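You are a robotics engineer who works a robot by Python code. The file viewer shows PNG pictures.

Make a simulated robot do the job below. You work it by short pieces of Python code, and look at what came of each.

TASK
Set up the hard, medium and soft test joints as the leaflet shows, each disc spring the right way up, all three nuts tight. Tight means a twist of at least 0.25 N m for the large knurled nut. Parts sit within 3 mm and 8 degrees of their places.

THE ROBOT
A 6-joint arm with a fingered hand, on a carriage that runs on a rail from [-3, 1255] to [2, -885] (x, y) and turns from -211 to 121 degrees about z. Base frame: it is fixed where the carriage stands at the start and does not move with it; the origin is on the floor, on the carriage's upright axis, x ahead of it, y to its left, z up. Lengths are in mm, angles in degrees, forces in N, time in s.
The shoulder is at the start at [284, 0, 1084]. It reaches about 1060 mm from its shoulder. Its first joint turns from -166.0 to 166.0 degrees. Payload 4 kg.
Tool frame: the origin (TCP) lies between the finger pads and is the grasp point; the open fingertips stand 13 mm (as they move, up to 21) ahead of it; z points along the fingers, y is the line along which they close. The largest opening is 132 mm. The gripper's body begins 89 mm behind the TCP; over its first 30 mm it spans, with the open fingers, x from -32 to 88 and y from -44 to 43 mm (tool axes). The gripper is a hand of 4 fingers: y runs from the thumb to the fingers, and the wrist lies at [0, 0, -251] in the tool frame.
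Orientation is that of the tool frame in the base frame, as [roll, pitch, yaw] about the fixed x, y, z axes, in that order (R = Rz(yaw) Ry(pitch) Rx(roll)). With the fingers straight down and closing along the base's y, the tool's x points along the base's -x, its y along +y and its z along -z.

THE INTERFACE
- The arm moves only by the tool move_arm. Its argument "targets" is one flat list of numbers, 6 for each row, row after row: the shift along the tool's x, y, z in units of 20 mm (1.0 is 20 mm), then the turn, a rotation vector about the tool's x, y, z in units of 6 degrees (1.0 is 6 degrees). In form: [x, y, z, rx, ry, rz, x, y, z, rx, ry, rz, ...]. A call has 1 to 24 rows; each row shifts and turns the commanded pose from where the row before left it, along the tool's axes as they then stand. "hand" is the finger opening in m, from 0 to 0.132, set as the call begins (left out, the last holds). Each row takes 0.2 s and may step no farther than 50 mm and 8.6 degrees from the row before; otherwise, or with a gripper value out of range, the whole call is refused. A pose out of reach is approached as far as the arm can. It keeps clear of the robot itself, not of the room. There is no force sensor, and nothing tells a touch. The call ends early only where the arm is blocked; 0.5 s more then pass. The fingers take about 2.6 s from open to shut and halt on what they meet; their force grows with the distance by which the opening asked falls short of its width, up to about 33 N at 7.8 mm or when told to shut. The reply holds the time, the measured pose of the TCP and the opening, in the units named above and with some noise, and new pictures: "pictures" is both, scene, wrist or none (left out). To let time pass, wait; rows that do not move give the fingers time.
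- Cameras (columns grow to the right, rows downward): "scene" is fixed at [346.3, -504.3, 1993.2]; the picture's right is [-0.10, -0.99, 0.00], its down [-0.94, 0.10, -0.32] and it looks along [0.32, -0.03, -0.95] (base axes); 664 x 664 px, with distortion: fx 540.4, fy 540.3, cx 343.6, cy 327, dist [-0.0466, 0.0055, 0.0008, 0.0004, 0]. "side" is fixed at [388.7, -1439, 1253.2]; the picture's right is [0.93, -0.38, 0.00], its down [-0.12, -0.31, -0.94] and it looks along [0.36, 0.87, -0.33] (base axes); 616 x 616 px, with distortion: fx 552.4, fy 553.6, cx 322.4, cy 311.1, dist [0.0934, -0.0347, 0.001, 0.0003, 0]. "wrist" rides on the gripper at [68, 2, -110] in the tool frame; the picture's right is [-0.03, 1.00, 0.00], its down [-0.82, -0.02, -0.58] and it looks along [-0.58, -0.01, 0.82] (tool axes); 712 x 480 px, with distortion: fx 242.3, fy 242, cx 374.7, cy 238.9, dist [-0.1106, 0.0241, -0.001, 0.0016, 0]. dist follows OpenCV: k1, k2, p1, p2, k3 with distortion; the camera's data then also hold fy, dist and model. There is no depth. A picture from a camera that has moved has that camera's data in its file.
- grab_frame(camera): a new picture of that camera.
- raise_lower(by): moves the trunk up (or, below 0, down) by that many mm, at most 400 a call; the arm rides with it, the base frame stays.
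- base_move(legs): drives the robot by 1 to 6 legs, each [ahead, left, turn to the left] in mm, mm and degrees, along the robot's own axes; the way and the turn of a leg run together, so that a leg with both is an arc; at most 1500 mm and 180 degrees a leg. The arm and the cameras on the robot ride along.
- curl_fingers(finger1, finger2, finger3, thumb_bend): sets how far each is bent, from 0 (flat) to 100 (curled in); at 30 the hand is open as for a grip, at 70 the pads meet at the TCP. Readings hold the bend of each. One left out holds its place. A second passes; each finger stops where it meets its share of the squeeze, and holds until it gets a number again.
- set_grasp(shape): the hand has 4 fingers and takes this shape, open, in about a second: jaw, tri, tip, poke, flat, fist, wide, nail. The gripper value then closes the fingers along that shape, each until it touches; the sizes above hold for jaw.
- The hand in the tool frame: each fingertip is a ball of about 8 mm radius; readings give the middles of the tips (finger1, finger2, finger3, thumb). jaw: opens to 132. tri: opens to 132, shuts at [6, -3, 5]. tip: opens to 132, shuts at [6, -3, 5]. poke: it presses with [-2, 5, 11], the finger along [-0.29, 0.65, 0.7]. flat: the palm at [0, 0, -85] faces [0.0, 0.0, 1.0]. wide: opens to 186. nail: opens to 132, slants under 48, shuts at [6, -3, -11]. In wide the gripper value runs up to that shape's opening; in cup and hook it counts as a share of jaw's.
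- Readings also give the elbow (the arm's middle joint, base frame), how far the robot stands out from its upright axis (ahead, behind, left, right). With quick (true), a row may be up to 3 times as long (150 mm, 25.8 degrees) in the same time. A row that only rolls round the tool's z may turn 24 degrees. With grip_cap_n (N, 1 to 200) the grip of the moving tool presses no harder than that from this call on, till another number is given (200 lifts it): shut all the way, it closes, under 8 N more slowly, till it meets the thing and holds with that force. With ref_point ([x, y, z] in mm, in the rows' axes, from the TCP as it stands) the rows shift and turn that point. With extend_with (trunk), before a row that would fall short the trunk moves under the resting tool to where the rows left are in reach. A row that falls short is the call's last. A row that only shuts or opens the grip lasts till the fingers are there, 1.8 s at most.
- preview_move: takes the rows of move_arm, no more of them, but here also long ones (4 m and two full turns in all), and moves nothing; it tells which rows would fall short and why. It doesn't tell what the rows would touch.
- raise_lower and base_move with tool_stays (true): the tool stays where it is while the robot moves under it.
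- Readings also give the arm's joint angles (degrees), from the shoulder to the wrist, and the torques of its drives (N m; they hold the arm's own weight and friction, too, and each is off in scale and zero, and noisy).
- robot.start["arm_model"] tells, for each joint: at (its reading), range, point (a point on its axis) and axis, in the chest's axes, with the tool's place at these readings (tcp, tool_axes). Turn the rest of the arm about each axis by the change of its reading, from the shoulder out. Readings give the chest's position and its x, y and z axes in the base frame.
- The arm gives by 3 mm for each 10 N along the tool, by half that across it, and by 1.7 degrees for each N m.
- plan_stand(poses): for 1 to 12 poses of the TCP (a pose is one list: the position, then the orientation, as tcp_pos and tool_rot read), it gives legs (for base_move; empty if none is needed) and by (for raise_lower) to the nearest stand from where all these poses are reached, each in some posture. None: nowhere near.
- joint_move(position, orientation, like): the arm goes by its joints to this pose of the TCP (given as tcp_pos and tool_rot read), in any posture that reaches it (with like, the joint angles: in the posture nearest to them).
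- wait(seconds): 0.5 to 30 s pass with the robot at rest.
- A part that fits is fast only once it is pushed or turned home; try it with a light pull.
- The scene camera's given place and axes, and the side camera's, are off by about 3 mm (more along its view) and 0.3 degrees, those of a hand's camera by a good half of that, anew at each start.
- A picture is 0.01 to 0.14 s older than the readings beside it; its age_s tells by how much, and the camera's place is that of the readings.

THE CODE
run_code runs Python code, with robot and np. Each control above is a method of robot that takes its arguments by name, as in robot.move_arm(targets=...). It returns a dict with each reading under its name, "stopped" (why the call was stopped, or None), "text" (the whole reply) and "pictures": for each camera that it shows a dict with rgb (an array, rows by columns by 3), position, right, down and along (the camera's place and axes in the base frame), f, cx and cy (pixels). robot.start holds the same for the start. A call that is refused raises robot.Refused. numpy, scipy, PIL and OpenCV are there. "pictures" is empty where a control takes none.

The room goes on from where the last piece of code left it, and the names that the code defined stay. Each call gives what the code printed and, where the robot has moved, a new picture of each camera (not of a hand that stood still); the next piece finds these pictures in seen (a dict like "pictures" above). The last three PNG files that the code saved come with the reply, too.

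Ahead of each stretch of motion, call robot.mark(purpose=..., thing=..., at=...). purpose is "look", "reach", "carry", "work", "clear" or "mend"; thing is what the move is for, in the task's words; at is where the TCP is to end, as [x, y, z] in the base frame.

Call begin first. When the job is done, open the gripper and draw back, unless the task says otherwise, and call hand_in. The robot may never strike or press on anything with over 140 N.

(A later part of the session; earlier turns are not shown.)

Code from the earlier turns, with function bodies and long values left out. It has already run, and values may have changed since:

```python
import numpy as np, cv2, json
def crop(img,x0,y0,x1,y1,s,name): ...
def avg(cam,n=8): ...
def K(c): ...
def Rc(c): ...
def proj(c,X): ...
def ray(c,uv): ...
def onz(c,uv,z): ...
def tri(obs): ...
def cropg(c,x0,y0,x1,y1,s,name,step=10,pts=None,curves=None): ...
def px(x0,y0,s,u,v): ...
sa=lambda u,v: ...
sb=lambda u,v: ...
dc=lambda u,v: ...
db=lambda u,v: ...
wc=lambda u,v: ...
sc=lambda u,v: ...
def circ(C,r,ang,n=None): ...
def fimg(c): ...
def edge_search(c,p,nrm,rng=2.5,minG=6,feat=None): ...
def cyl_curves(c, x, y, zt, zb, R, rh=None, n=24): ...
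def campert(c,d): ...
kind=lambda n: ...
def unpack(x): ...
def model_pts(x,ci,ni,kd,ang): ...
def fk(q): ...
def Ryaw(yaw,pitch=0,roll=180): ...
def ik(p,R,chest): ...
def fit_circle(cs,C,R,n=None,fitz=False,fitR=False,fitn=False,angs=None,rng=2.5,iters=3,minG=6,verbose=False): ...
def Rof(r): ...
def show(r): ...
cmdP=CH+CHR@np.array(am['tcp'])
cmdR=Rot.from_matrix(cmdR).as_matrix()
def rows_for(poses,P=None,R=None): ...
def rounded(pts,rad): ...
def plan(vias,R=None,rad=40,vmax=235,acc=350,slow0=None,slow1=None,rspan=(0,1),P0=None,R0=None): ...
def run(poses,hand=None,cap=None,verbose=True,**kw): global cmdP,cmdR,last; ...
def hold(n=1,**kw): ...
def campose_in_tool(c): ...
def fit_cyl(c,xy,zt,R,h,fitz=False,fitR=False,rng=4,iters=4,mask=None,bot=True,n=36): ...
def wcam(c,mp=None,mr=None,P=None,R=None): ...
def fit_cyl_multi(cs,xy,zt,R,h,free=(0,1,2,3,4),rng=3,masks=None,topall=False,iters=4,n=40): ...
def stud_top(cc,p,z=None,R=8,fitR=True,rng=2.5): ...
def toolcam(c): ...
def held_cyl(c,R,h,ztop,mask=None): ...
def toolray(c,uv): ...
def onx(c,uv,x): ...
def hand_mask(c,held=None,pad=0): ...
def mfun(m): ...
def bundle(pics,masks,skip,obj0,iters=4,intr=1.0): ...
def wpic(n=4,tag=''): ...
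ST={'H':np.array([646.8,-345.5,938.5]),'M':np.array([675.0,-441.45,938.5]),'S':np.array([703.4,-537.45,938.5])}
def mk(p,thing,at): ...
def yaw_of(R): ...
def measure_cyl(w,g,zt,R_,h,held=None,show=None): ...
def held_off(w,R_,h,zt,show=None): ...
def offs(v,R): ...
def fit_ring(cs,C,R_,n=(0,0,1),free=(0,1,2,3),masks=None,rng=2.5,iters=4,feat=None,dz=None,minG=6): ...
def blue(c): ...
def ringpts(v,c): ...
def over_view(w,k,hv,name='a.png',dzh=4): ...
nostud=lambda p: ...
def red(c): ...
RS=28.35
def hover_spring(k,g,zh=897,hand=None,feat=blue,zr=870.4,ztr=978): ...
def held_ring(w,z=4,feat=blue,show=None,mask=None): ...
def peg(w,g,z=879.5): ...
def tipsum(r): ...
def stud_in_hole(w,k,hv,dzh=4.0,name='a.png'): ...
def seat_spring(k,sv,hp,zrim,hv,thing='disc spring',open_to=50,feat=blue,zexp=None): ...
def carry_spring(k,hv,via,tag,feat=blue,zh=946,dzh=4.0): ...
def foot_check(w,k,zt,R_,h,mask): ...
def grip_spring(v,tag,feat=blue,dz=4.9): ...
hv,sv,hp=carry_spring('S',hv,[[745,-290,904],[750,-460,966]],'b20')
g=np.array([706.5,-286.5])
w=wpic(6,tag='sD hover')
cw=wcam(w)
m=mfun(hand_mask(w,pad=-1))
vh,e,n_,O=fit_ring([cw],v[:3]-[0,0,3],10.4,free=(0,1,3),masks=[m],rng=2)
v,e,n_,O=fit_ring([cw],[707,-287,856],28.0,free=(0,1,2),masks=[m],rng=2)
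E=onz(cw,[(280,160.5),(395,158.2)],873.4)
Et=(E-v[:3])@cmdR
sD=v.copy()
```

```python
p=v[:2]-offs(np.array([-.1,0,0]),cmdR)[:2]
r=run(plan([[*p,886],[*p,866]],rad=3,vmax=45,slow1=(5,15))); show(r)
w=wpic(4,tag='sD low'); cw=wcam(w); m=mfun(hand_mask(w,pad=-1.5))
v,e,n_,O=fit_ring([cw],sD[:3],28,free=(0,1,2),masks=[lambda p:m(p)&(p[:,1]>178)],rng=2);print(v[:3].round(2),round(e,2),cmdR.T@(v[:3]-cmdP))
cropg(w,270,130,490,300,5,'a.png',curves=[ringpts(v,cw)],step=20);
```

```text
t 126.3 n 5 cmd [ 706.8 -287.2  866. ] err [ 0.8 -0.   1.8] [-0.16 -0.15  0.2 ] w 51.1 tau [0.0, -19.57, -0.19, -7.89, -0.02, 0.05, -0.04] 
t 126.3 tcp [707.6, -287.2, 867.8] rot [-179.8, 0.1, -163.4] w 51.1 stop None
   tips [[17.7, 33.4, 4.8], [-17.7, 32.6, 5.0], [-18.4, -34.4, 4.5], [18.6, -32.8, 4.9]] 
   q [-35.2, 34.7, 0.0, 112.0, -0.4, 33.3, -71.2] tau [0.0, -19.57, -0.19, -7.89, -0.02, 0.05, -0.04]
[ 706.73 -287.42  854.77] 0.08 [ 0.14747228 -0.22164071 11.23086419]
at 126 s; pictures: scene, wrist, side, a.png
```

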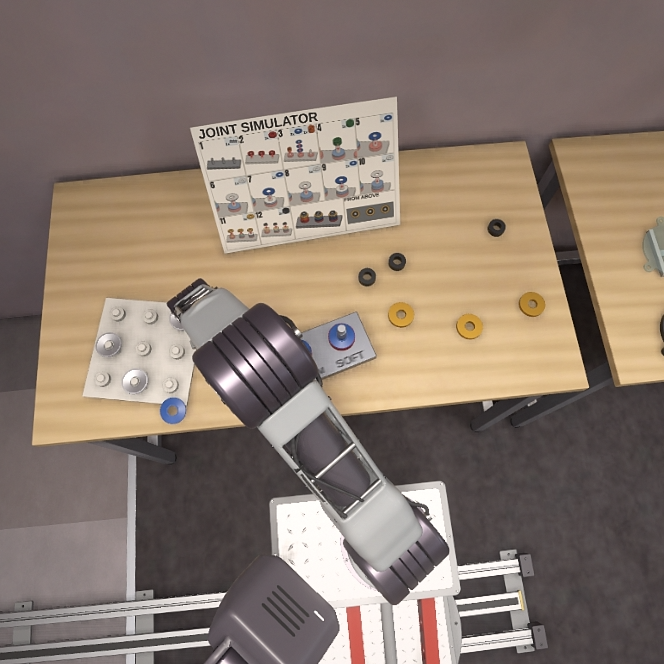

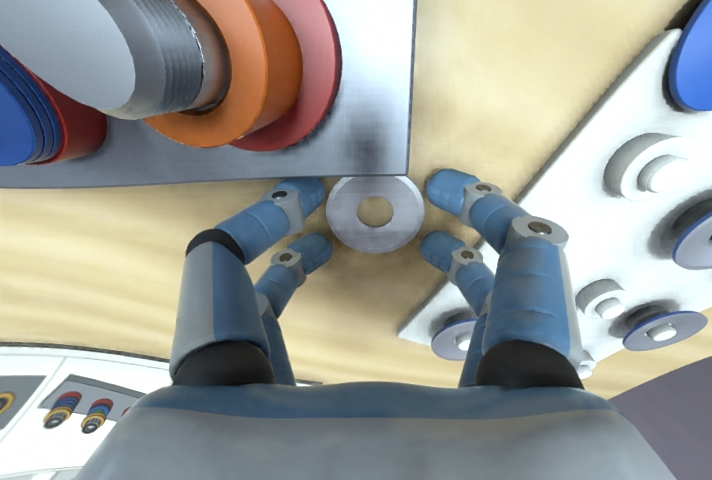

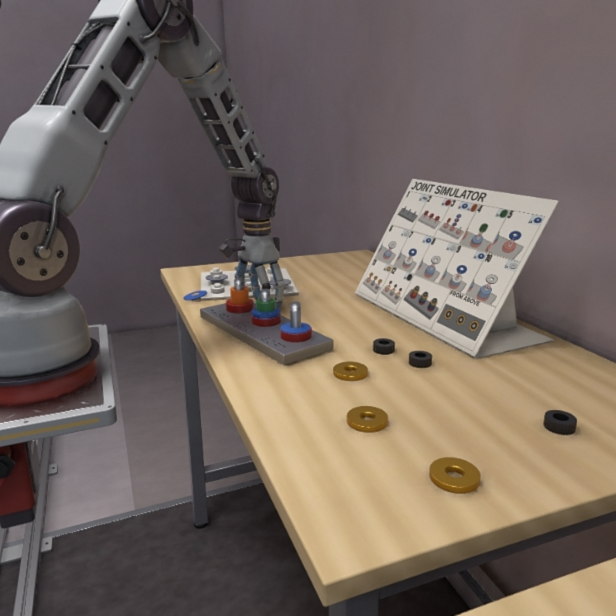

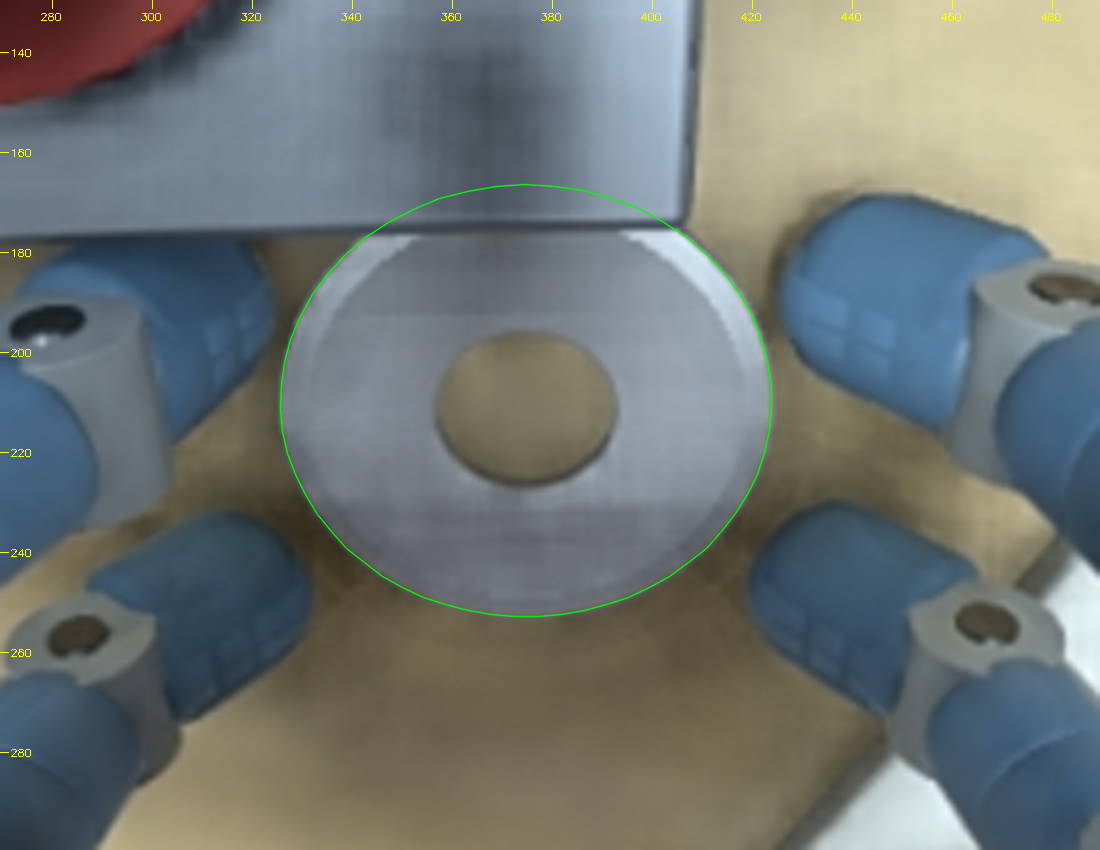

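```python
def sil(w,z0):
    cw=wcam(w); m=mfun(hand_mask(w,pad=-1.5)); t=toolcam(w)
    v,e,n_,O=fit_ring([t],[0,-.2,-z0],28,free=(0,1,2),masks=[lambda p:m(p)&(p[:,1]>180)],rng=2.5); print('   rim in tool',v[:3].round(2),round(e,2),w['r']['fingertips']); return v
for z in (864,862.5):
    r=run(plan([[*p,z]],vmax=10))
    w=wpic(4,tag='sD low'); vv=sil(w,11.2-(866-z))
    if r['joint torques'][3]>-6.9: break
cropg(w,270,130,490,300,5,'a.png',step=20);
```

```text
t 127.7 n 2 cmd [ 706.8 -287.2  864. ] err [ 0.4 -0.8  0.6] [-0.1  -0.03  0.1 ] w 51.2 tau [1.08, -18.67, 0.14, -6.24, -0.05, 0.26, -0.18] 
   rim in tool [ 0.02 -0.22 -8.79] 0.07 [[17.7, 33.4, 4.8], [-17.7, 32.6, 5.0], [-18.4, -34.4, 4.5], [18.6, -32.8, 4.9]]
at 128 s; pictures: scene, wrist, side, a.png
```

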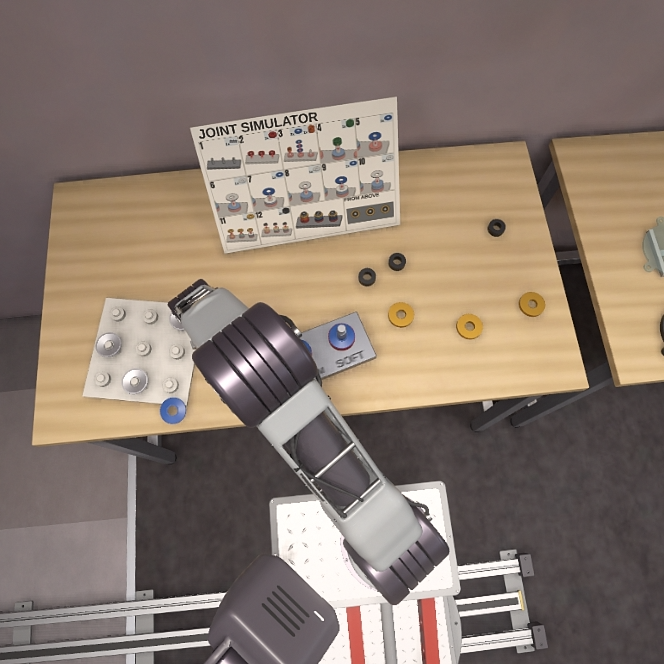

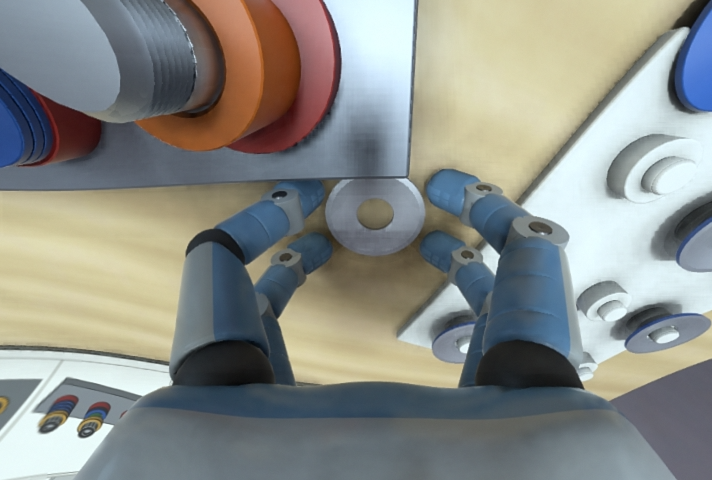

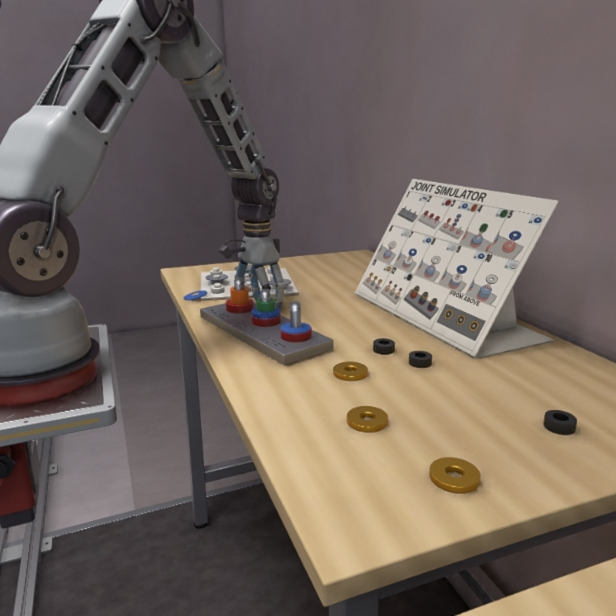

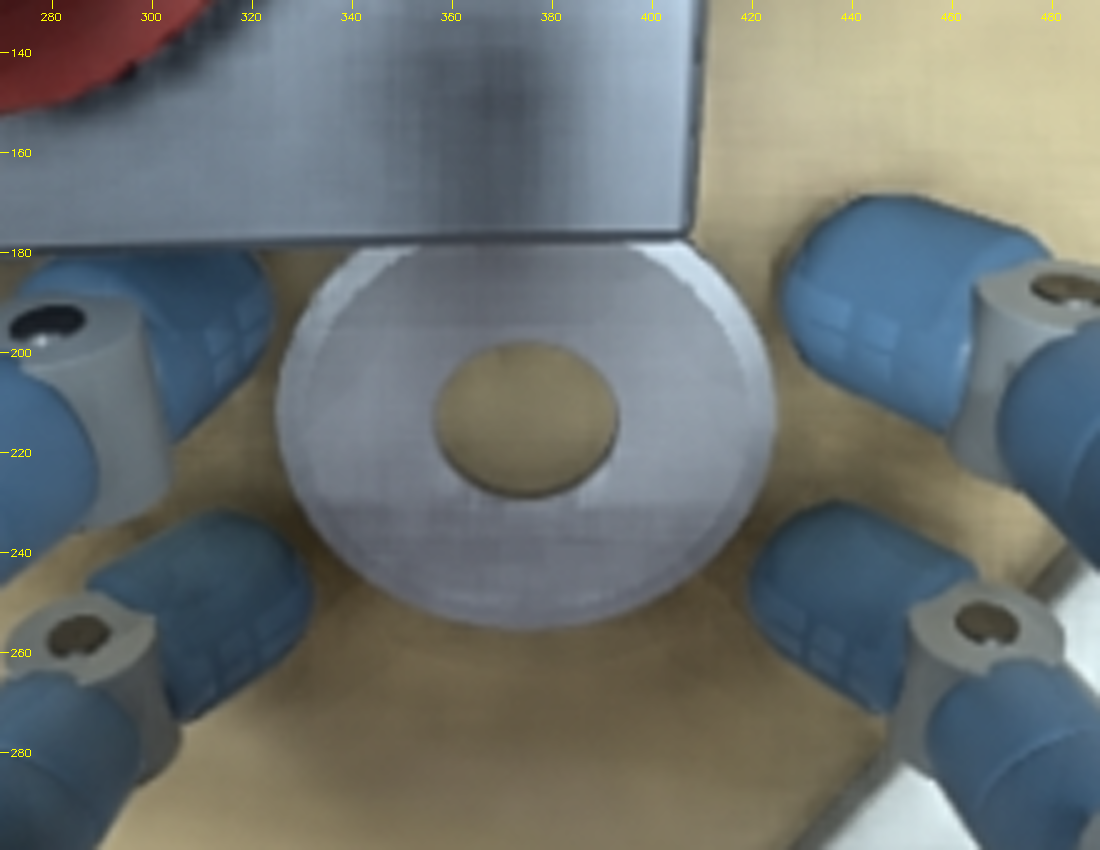

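```python
r=run(plan([[*p,862.5]],vmax=10))
w=wpic(4,tag='sD low'); vv=sil(w,7.5)
cropg(w,270,130,490,300,5,'a.png',step=20);
```

```text
t 128.3 n 1 cmd [ 706.8 -287.2  862.5] err [ 0.4 -0.7  1.9] [ 0.12 -0.07  0.  ] w 51.5 tau [0.81, -17.76, 0.07, -6.09, -0.05, -0.05, -0.12] 
   rim in tool [ 0.07  0.12 -8.52] 0.09 [[17.7, 33.4, 4.8], [-17.7, 32.6, 5.0], [-18.4, -34.4, 4.5], [18.6, -32.8, 4.9]]
at 128 s; pictures: scene, wrist, side, a.png
```

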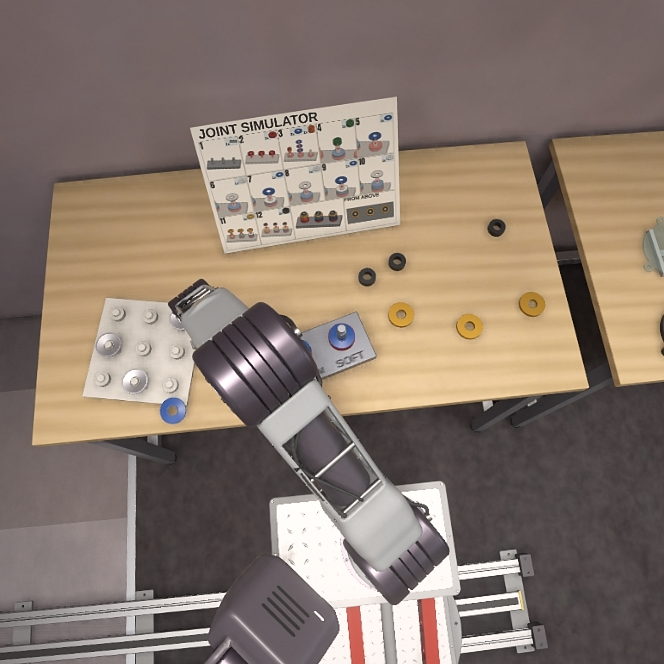

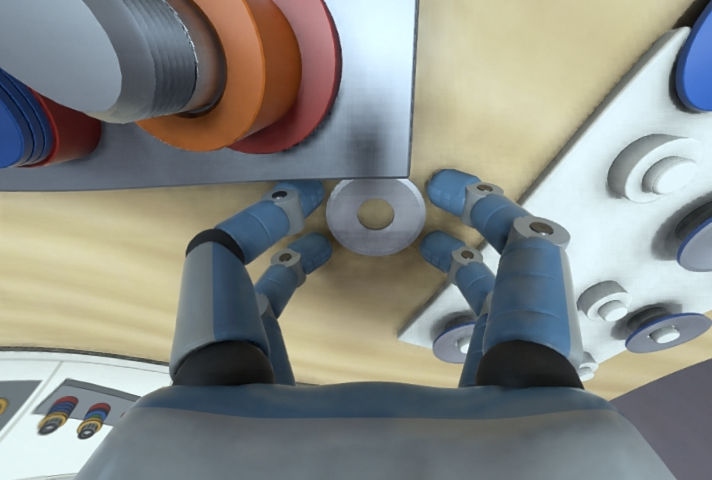

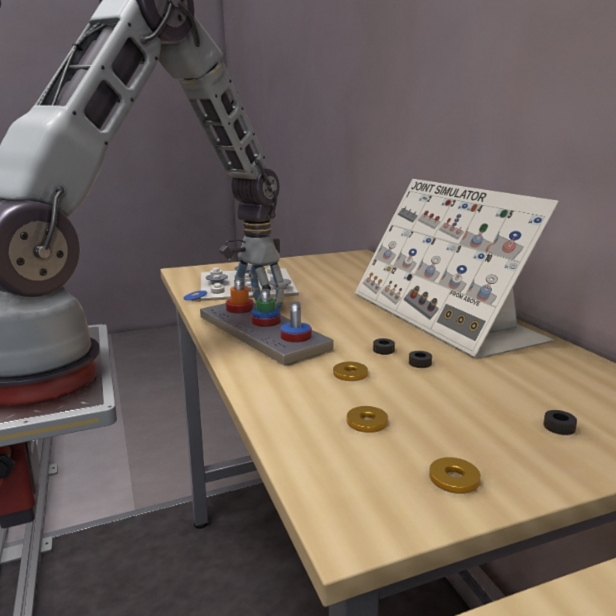

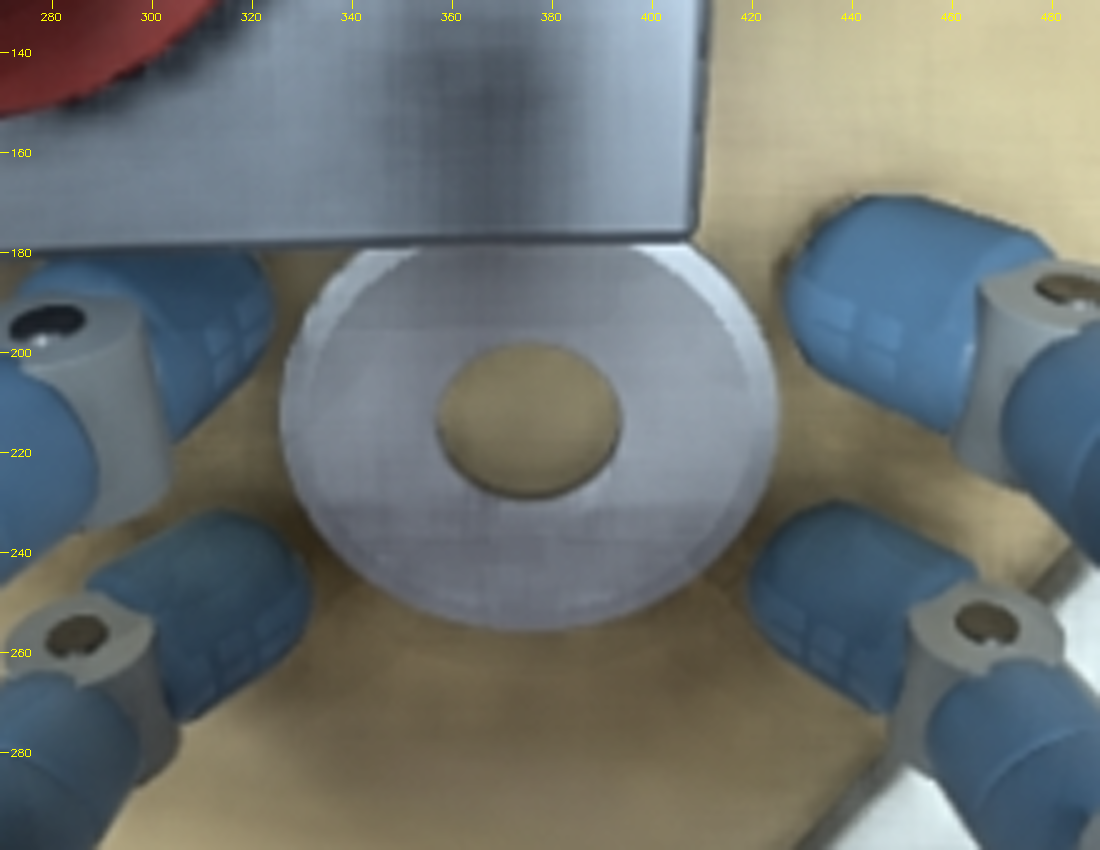

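```python
r=run(plan([[*p,864.0]],vmax=10))
r=hold(1,hand=37.5,cap=3); print(tipsum(r))
w=wpic(4,tag='sD grip'); vv=sil(w,8.7)
cropg(w,270,130,490,300,5,'a.png',step=20);
r=run(plan([[p[0]+.5,p[1],868]],vmax=10)); print(tipsum(r))
w=wpic(4,tag='sD lift'); vv=sil(w,8.7)
cropg(w,270,130,490,300,5,'b.png',step=20);
```

```text
t 128.6 n 1 cmd [ 706.8 -287.2  864. ] err [ 0.4 -0.7  0.4] [ 0.12 -0.07  0.  ] w 51.5 tau [0.14, -18.96, -0.01, -7.05, -0.15, 0.17, -0.03] 
t 129.9 n 1 cmd [ 706.8 -287.2  864. ] err [ 0.4 -0.6  0.4] [ 0.03 -0.1   0.  ] w 38.5 tau [0.61, -18.57, -0.07, -6.48, -0.1, 0.18, -0.03] 
near 36.2 far 36.4 w 38.5 bend [59.0, 59.0, 59.0, 59.0]
   rim in tool [ 0.13  0.52 -8.37] 0.09 [[17.4, 27.5, 5.2], [-18.2, 26.2, 5.2], [-17.7, -26.2, 5.1], [18.6, -24.7, 4.5]]
t 131.0 n 3 cmd [ 707.3 -287.2  868. ] err [ 0.1 -1.3 -0.3] [ 0.03 -0.1   0.  ] w 36.7 tau [0.44, -20.28, -0.24, -8.45, -0.05, 0.13, -0.08] 
near 37.0 far 36.4 w 36.7 bend [59.0, 59.0, 59.0, 59.0]
   rim in tool [  0.79   0.37 -11.65] 0.09 [[17.4, 27.5, 5.2], [-18.2, 26.2, 5.2], [-17.7, -26.2, 5.1], [18.2, -25.5, 5.0]]
at 131 s; pictures: scene, wrist, side, a.png, b.png
```

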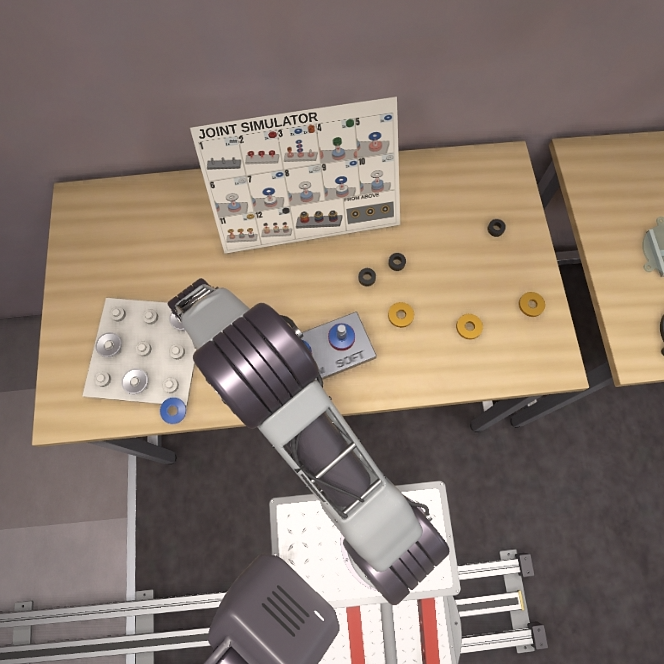

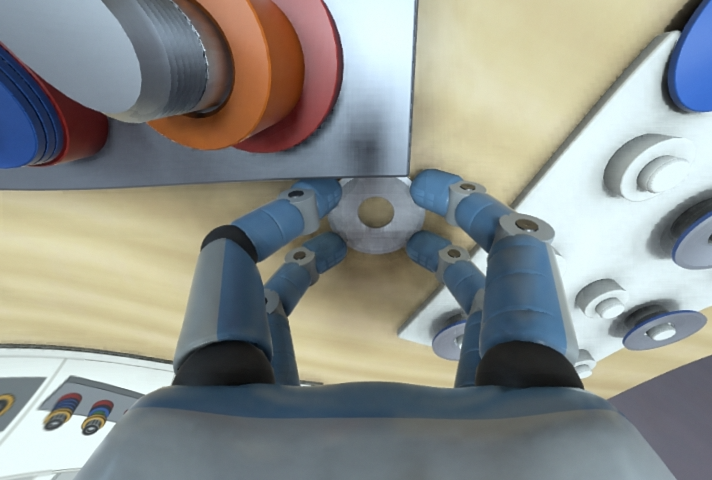

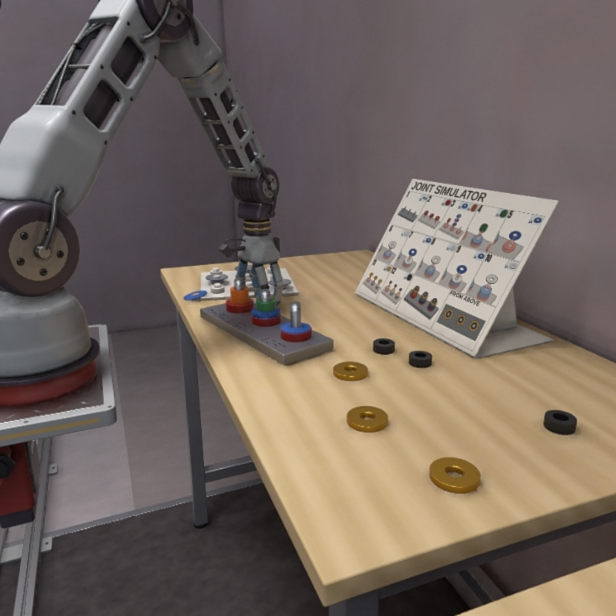

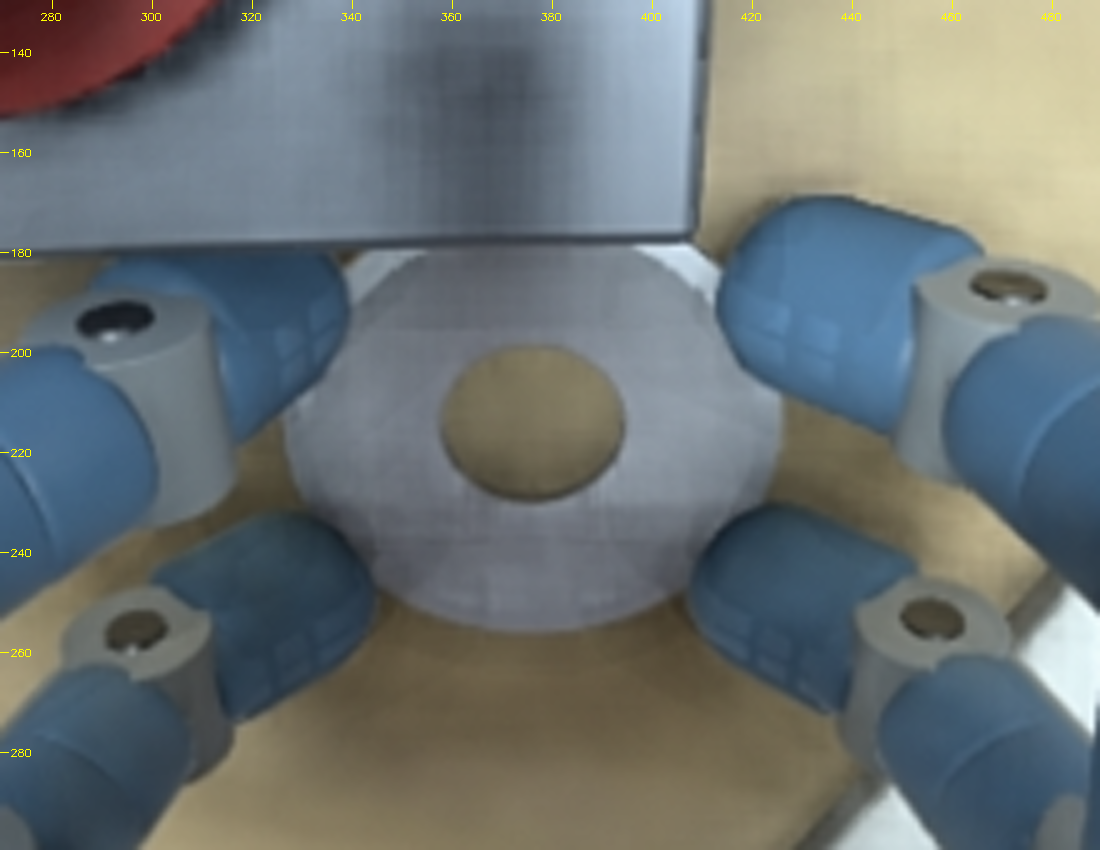

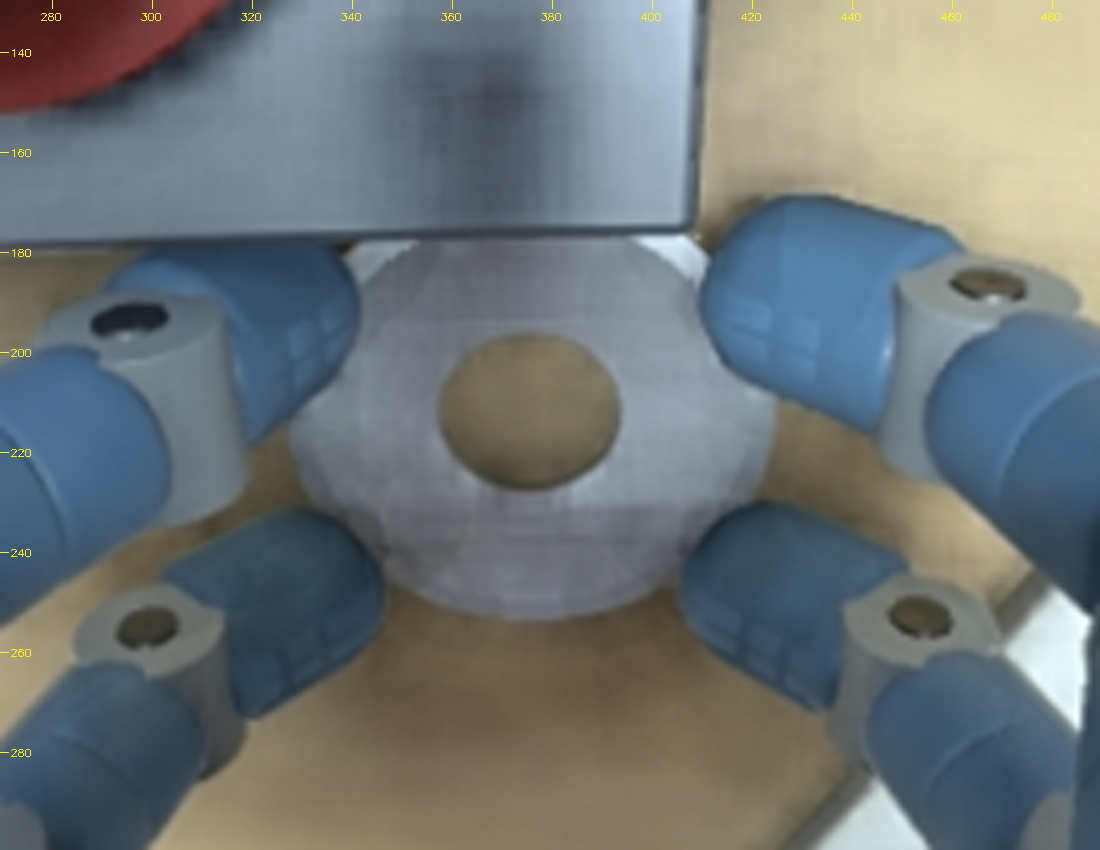

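```python
p=np.array([707.3,-287.2])
r=run(plan([[*p,863.8]],vmax=10),hand=45)
w=wpic(4,tag='sD low2'); vv=sil(w,8.7)
r=hold(1,hand=32,cap=4); print(tipsum(r))
w=wpic(4,tag='sD grip'); vv=sil(w,8.7)
cropg(w,270,130,490,300,5,'a.png',step=20);
r=run(plan([[p[0]+.6,p[1]+.2,869]],vmax=12)); print(tipsum(r))
w=wpic(4,tag='sD lift'); vv=sil(w,10)
cropg(w,270,130,490,300,5,'b.png',step=20);
```

```text
t 131.9 n 3 cmd [ 707.3 -287.2  863.8] err [-0.3 -2.   1.5] [ 0.03 -0.1   0.  ] w 45.0 tau [0.59, -18.56, 0.04, -7.6, -0.01, 0.01, -0.12] 
   rim in tool [-0.14  0.07 -8.64] 0.1 [[17.6, 29.9, 5.0], [-17.5, 29.9, 4.8], [-17.7, -31.4, 4.9], [18.0, -31.1, 4.5]]
t 132.8 n 1 cmd [ 707.3 -287.2  863.8] err [-1.5  0.4  1.7] [ 0.03 -0.1   0.  ] w 37.7 tau [0.54, -18.09, -0.06, -6.78, -0.09, 0.26, -0.1] 
near 32.8 far 34.0 w 37.7 bend [60.0, 60.0, 60.0, 59.0]
   rim in tool [ 0.24  0.44 -8.9 ] 0.06 [[18.1, 24.9, 4.1], [-17.8, 25.2, 3.9], [-17.4, -24.8, 4.5], [18.0, -23.9, 4.3]]
t 133.9 n 3 cmd [ 707.9 -287.   869. ] err [ 0.   0.  -1.2] [ 0.03 -0.1   0.  ] w 34.4 tau [0.33, -20.52, -0.28, -8.26, -0.02, 0.14, -0.07] 
near 30.8 far 33.3 w 34.4 bend [60.0, 61.0, 60.0, 60.0]
   rim in tool [  0.49  -0.33 -10.33] 0.09 [[17.6, 23.5, 3.6], [-18.4, 24.4, 3.9], [-18.7, -24.9, 4.5], [18.7, -23.3, 5.7]]
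at 134 s; pictures: scene, wrist, side, a.png, b.png
```

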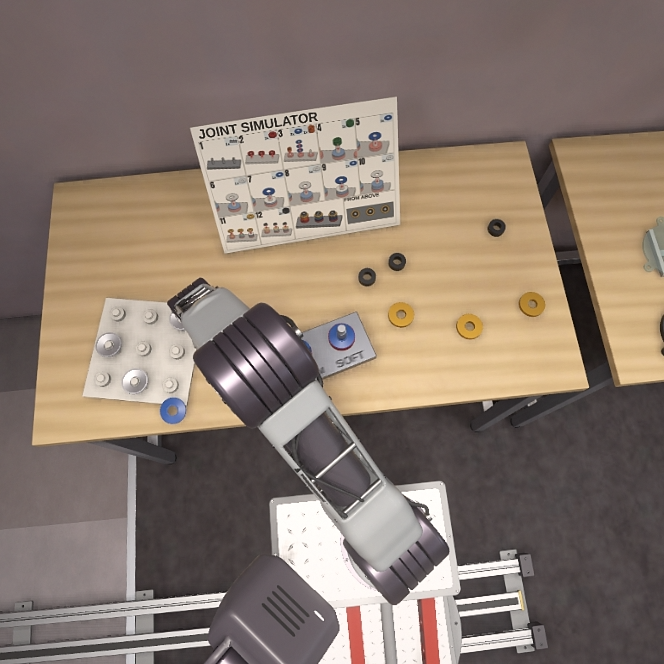

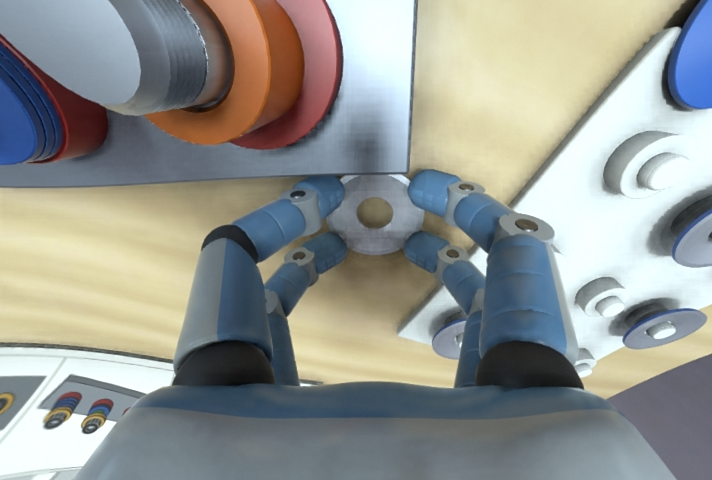

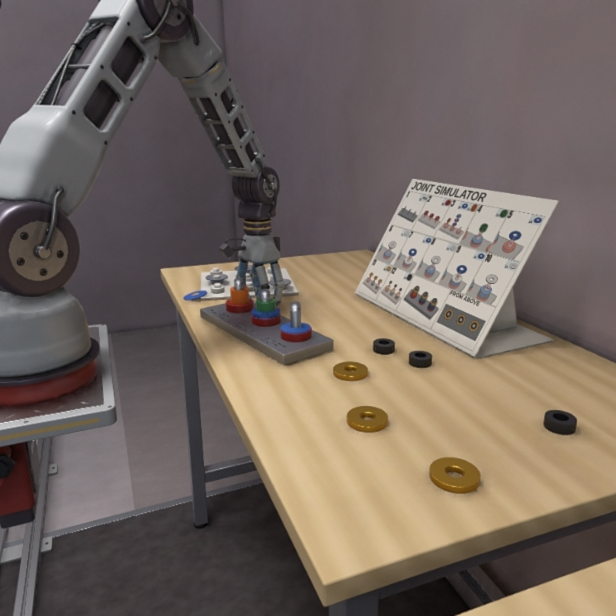

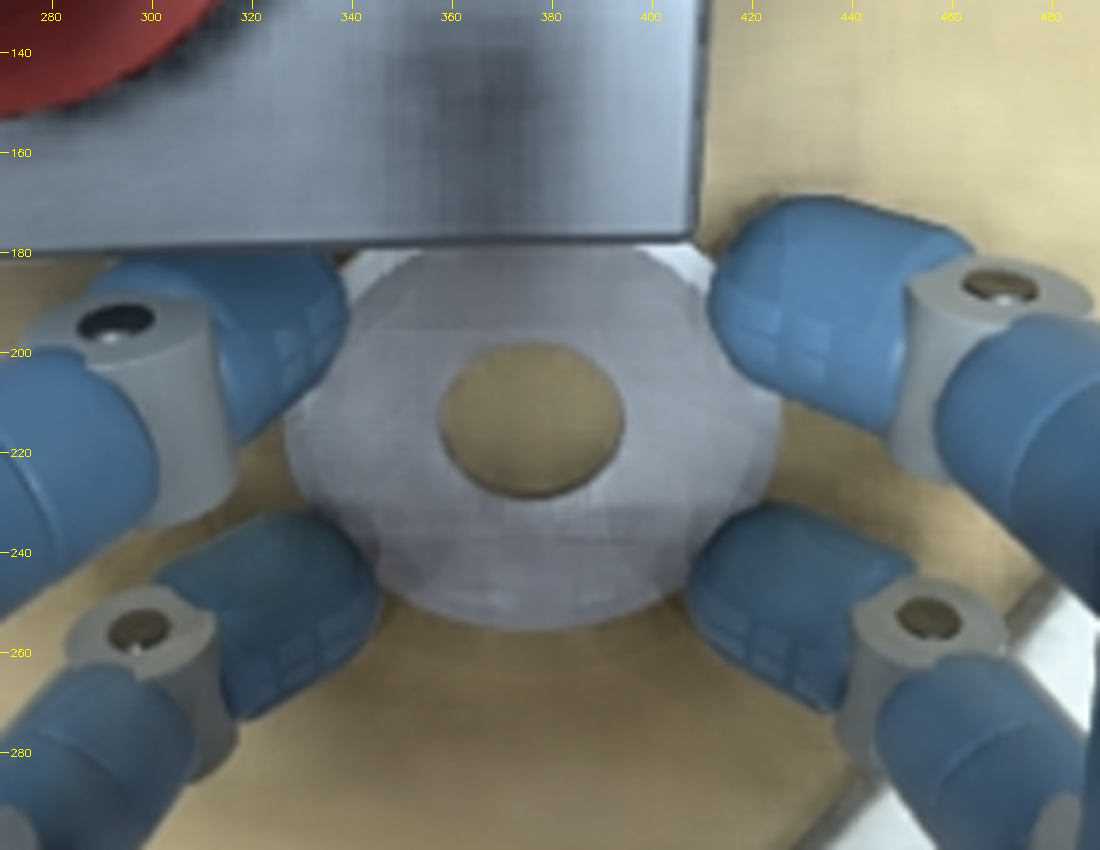

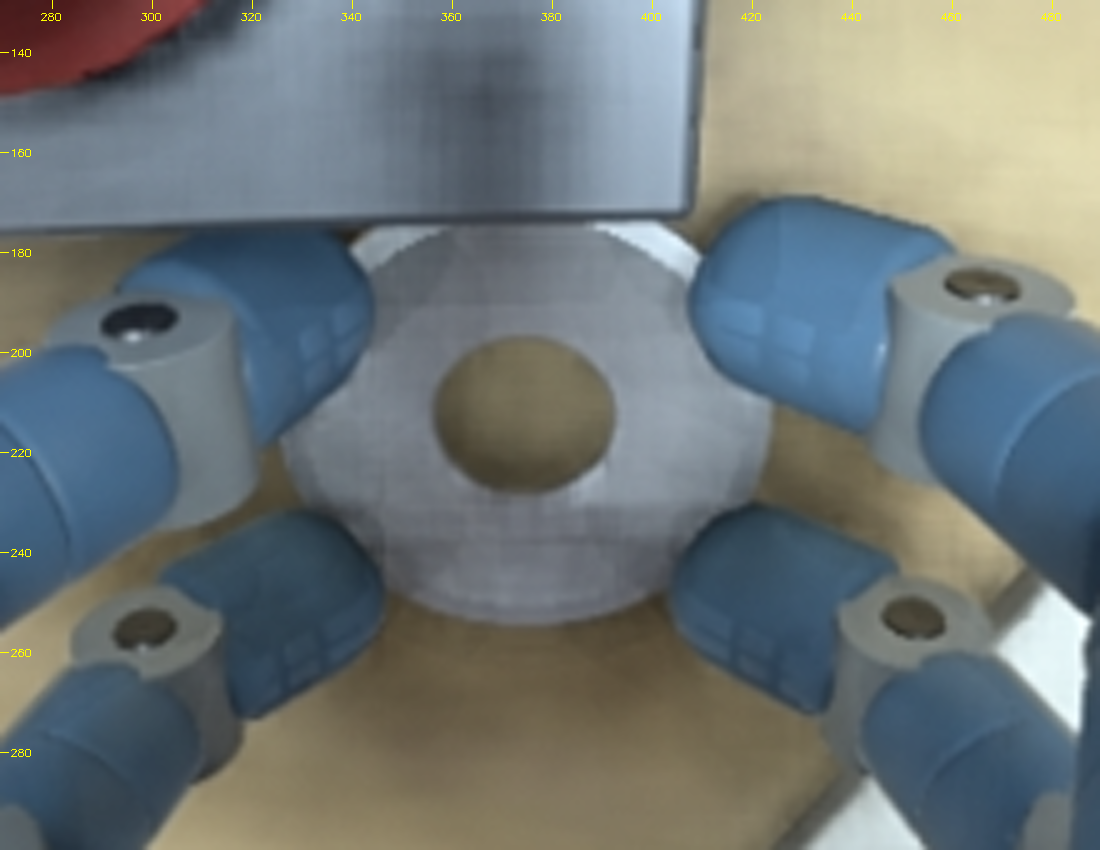

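```python
for i in range(2):
    last=robot.wait(seconds=1.5); print(last['time'],tipsum(last))
    w=wpic(3,tag='sD wait'); vv=sil(w,10.3)
```

```text
135.4 near 30.8 far 33.3 w 34.1 bend [60.0, 61.0, 60.0, 60.0]
   rim in tool [  0.33  -0.37 -10.08] 0.09 [[17.6, 23.5, 3.6], [-18.4, 24.4, 3.9], [-18.7, -24.9, 4.5], [18.7, -23.3, 5.7]]
136.9 near 30.8 far 33.3 w 34.1 bend [60.0, 61.0, 60.0, 60.0]
   rim in tool [ 0.25 -0.37 -9.97] 0.09 [[17.6, 23.5, 3.6], [-18.4, 24.4, 3.9], [-18.7, -24.9, 4.5], [18.7, -23.3, 5.7]]
at 137 s; pictures: scene, wrist, side
```

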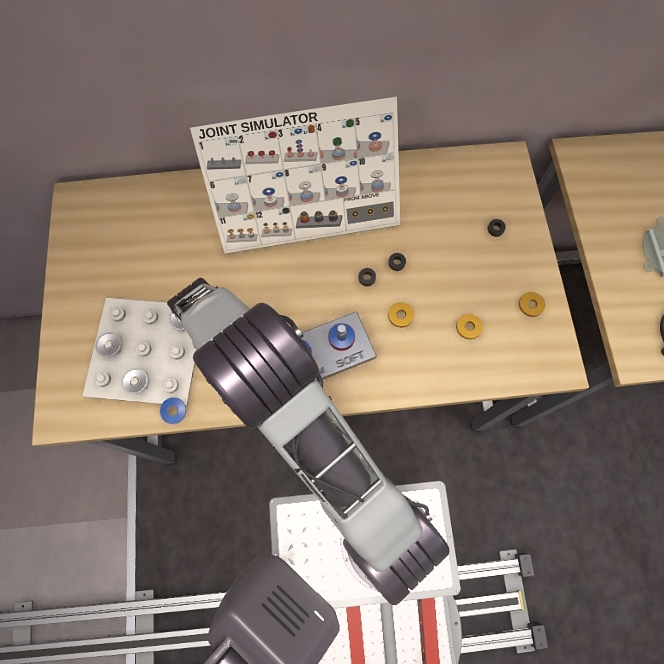

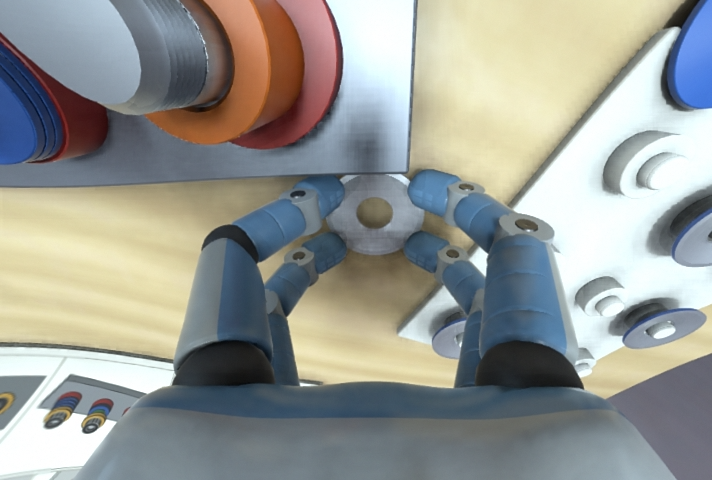

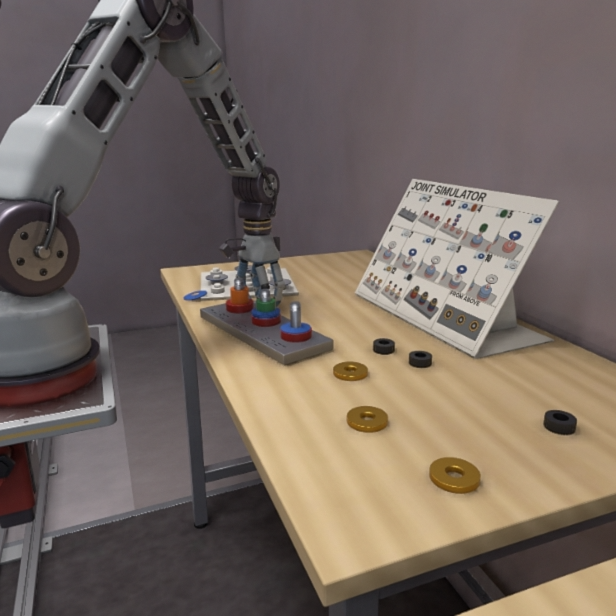

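```python
mk('carry','disc spring',[703,-538,910])
r=run(plan([[724,-284,876],[780,-490,884]],rad=20,vmax=140,acc=160,slow0=(6,25))); print(tipsum(r))
w=wpic(4,tag='sD carry'); vv=sil(w,10.2)
t=toolcam(w); m=mfun(hand_mask(w,pad=-1.5))
v2,e2,n_,O=fit_ring([t],vv[:3],28,free=(0,1,2,4,5),masks=[m],rng=2); print(v2[:3].round(2),np.degrees(v2[4:]).round(1),e2,n_)
cropg(w,290,130,470,290,6,'a.png',curves=[ringpts(v2,t)],step=20);
```

```text
t 140.0 n 13 cmd [ 780. -490.  884.] err [-0.4 -0.7 -0.6] [ 0.03 -0.1   0.  ] w 33.9 tau [-0.12, -18.87, -0.21, -8.03, -0.11, 0.01, -0.06] 
near 30.8 far 33.3 w 33.9 bend [60.0, 61.0, 60.0, 60.0]
   rim in tool [  0.55  -0.4  -10.39] 0.06 [[17.6, 23.5, 3.6], [-18.4, 24.4, 3.9], [-18.7, -24.9, 4.5], [18.7, -23.3, 5.7]]
[  0.04  -0.58 -10.21] [-1.  -0.9] 0.0984133946799094 50
at 140 s; pictures: scene, wrist, side, a.png
```

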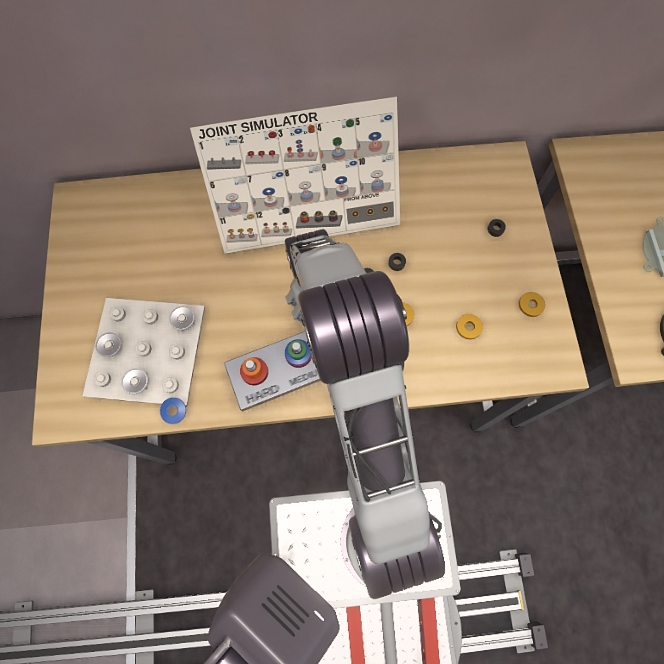

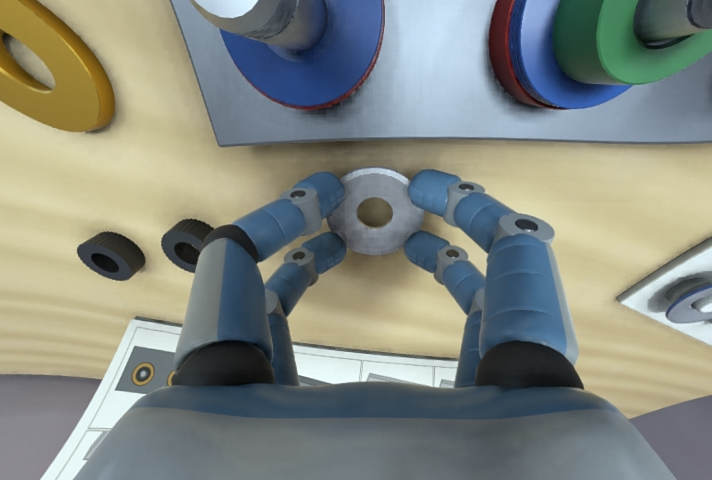

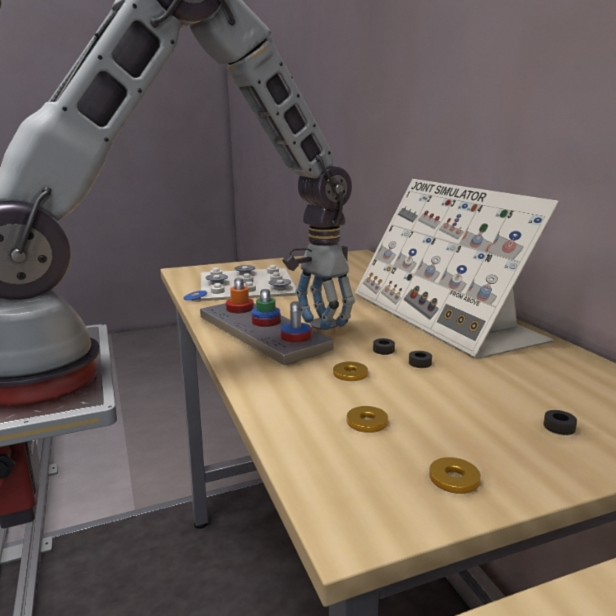

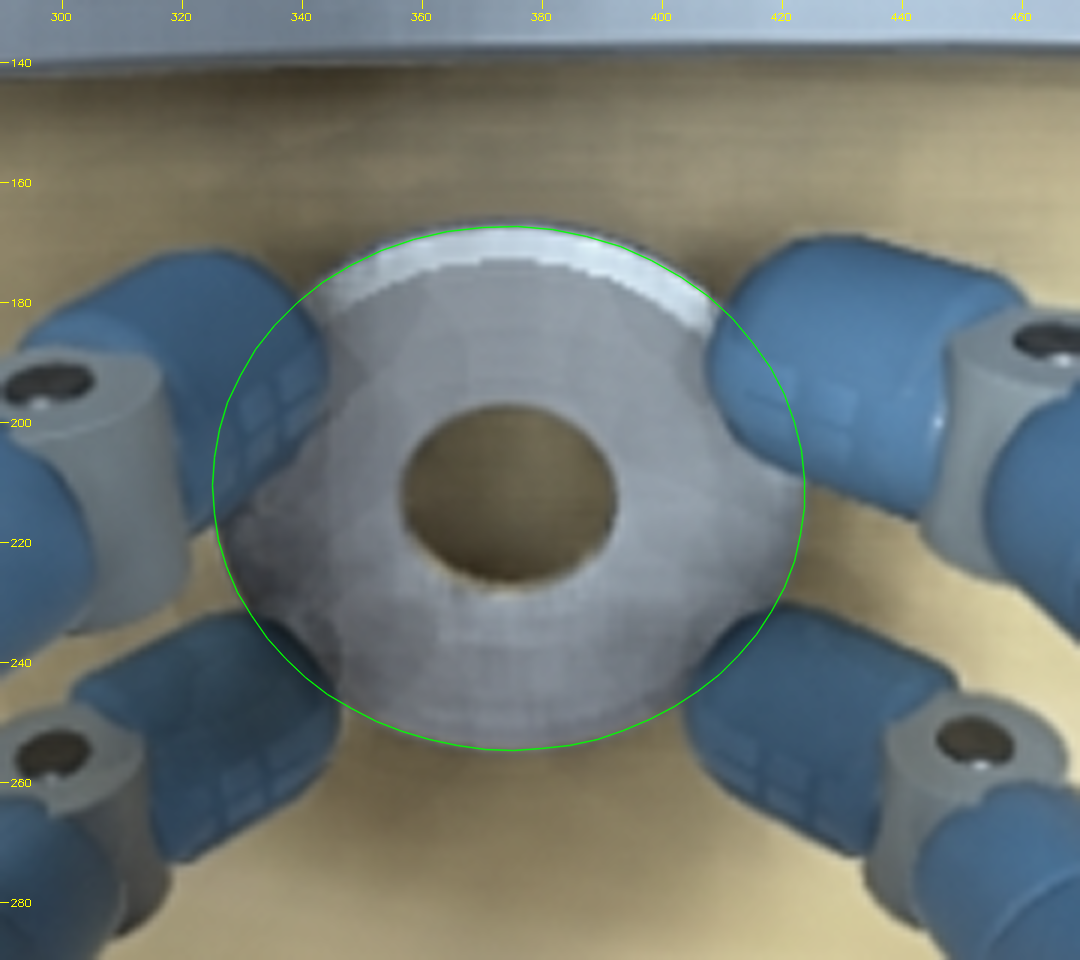

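```python
ST['S'][:2]=[703.3,-538.0]
t2=ST['S'][:2]-offs(v2[:3],cmdR)[:2]
r=run(plan([[765,-500,972],[*t2,972],[*t2,956.5]],rad=[40,15],vmax=120,acc=160)); print(tipsum(r))
def held_sil(w,z0,show=None):
    t=toolcam(w); m=mfun(hand_mask(w,pad=-1.5))
    v,e,n_,O=fit_ring([t],[0.4,-.2,-z0],28,free=(0,1,2),masks=[m],rng=2.5)
    v2,e2,n_,O=fit_ring([t],v[:3],28,free=(0,1,2,4,5),masks=[m],rng=2)
    vh,eh,nh,O=fit_ring([t],v2[:3]-[0,0,3],10.5,free=(0,1,3),rng=2)
    print('held silver',v[:3].round(2),round(e,2),'| tilt',v2[:3].round(2),np.degrees(v2[4:]).round(1),round(e2,2),n_,'hole',vh[:4].round(2),'w',w['r']['gripper_width'])
    if show: cropg(w,290,130,470,290,6,show,curves=[ringpts(v2,t)],step=20)
    return v2
w=wpic(tag='sD over S'); hv=held_sil(w,10.3)
sv,hp=stud_in_hole(w,'S',hv,-3.0)
print('M',stud_top(wcam(w),ST['M'])[0].round(2))
```

```text
t 142.3 n 10 cmd [ 703.1 -537.5  956.5] err [ 0.6 -0.4 -1.4] [ 0.03 -0.1   0.  ] w 33.9 tau [0.07, -14.59, 0.22, -8.98, -0.15, 0.14, -0.06] 
near 30.8 far 33.3 w 33.9 bend [60.0, 61.0, 60.0, 60.0]
held silver [-0.34 -0.56 -9.55] 0.12 | tilt [ 1.000e-02 -5.700e-01 -1.032e+01] [-0.9 -0.9] 0.07 51 hole [  0.29  -0.63 -13.32  10.64] w 33.9
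stud through hole [ 703.19 -538.31] 0.14 53 hole at [ 703.3  -537.94  943.18]
M [ 675.17 -442.14  938.5     7.99    0.      0.  ]
at 142 s; pictures: scene, wrist, side, a.png
```

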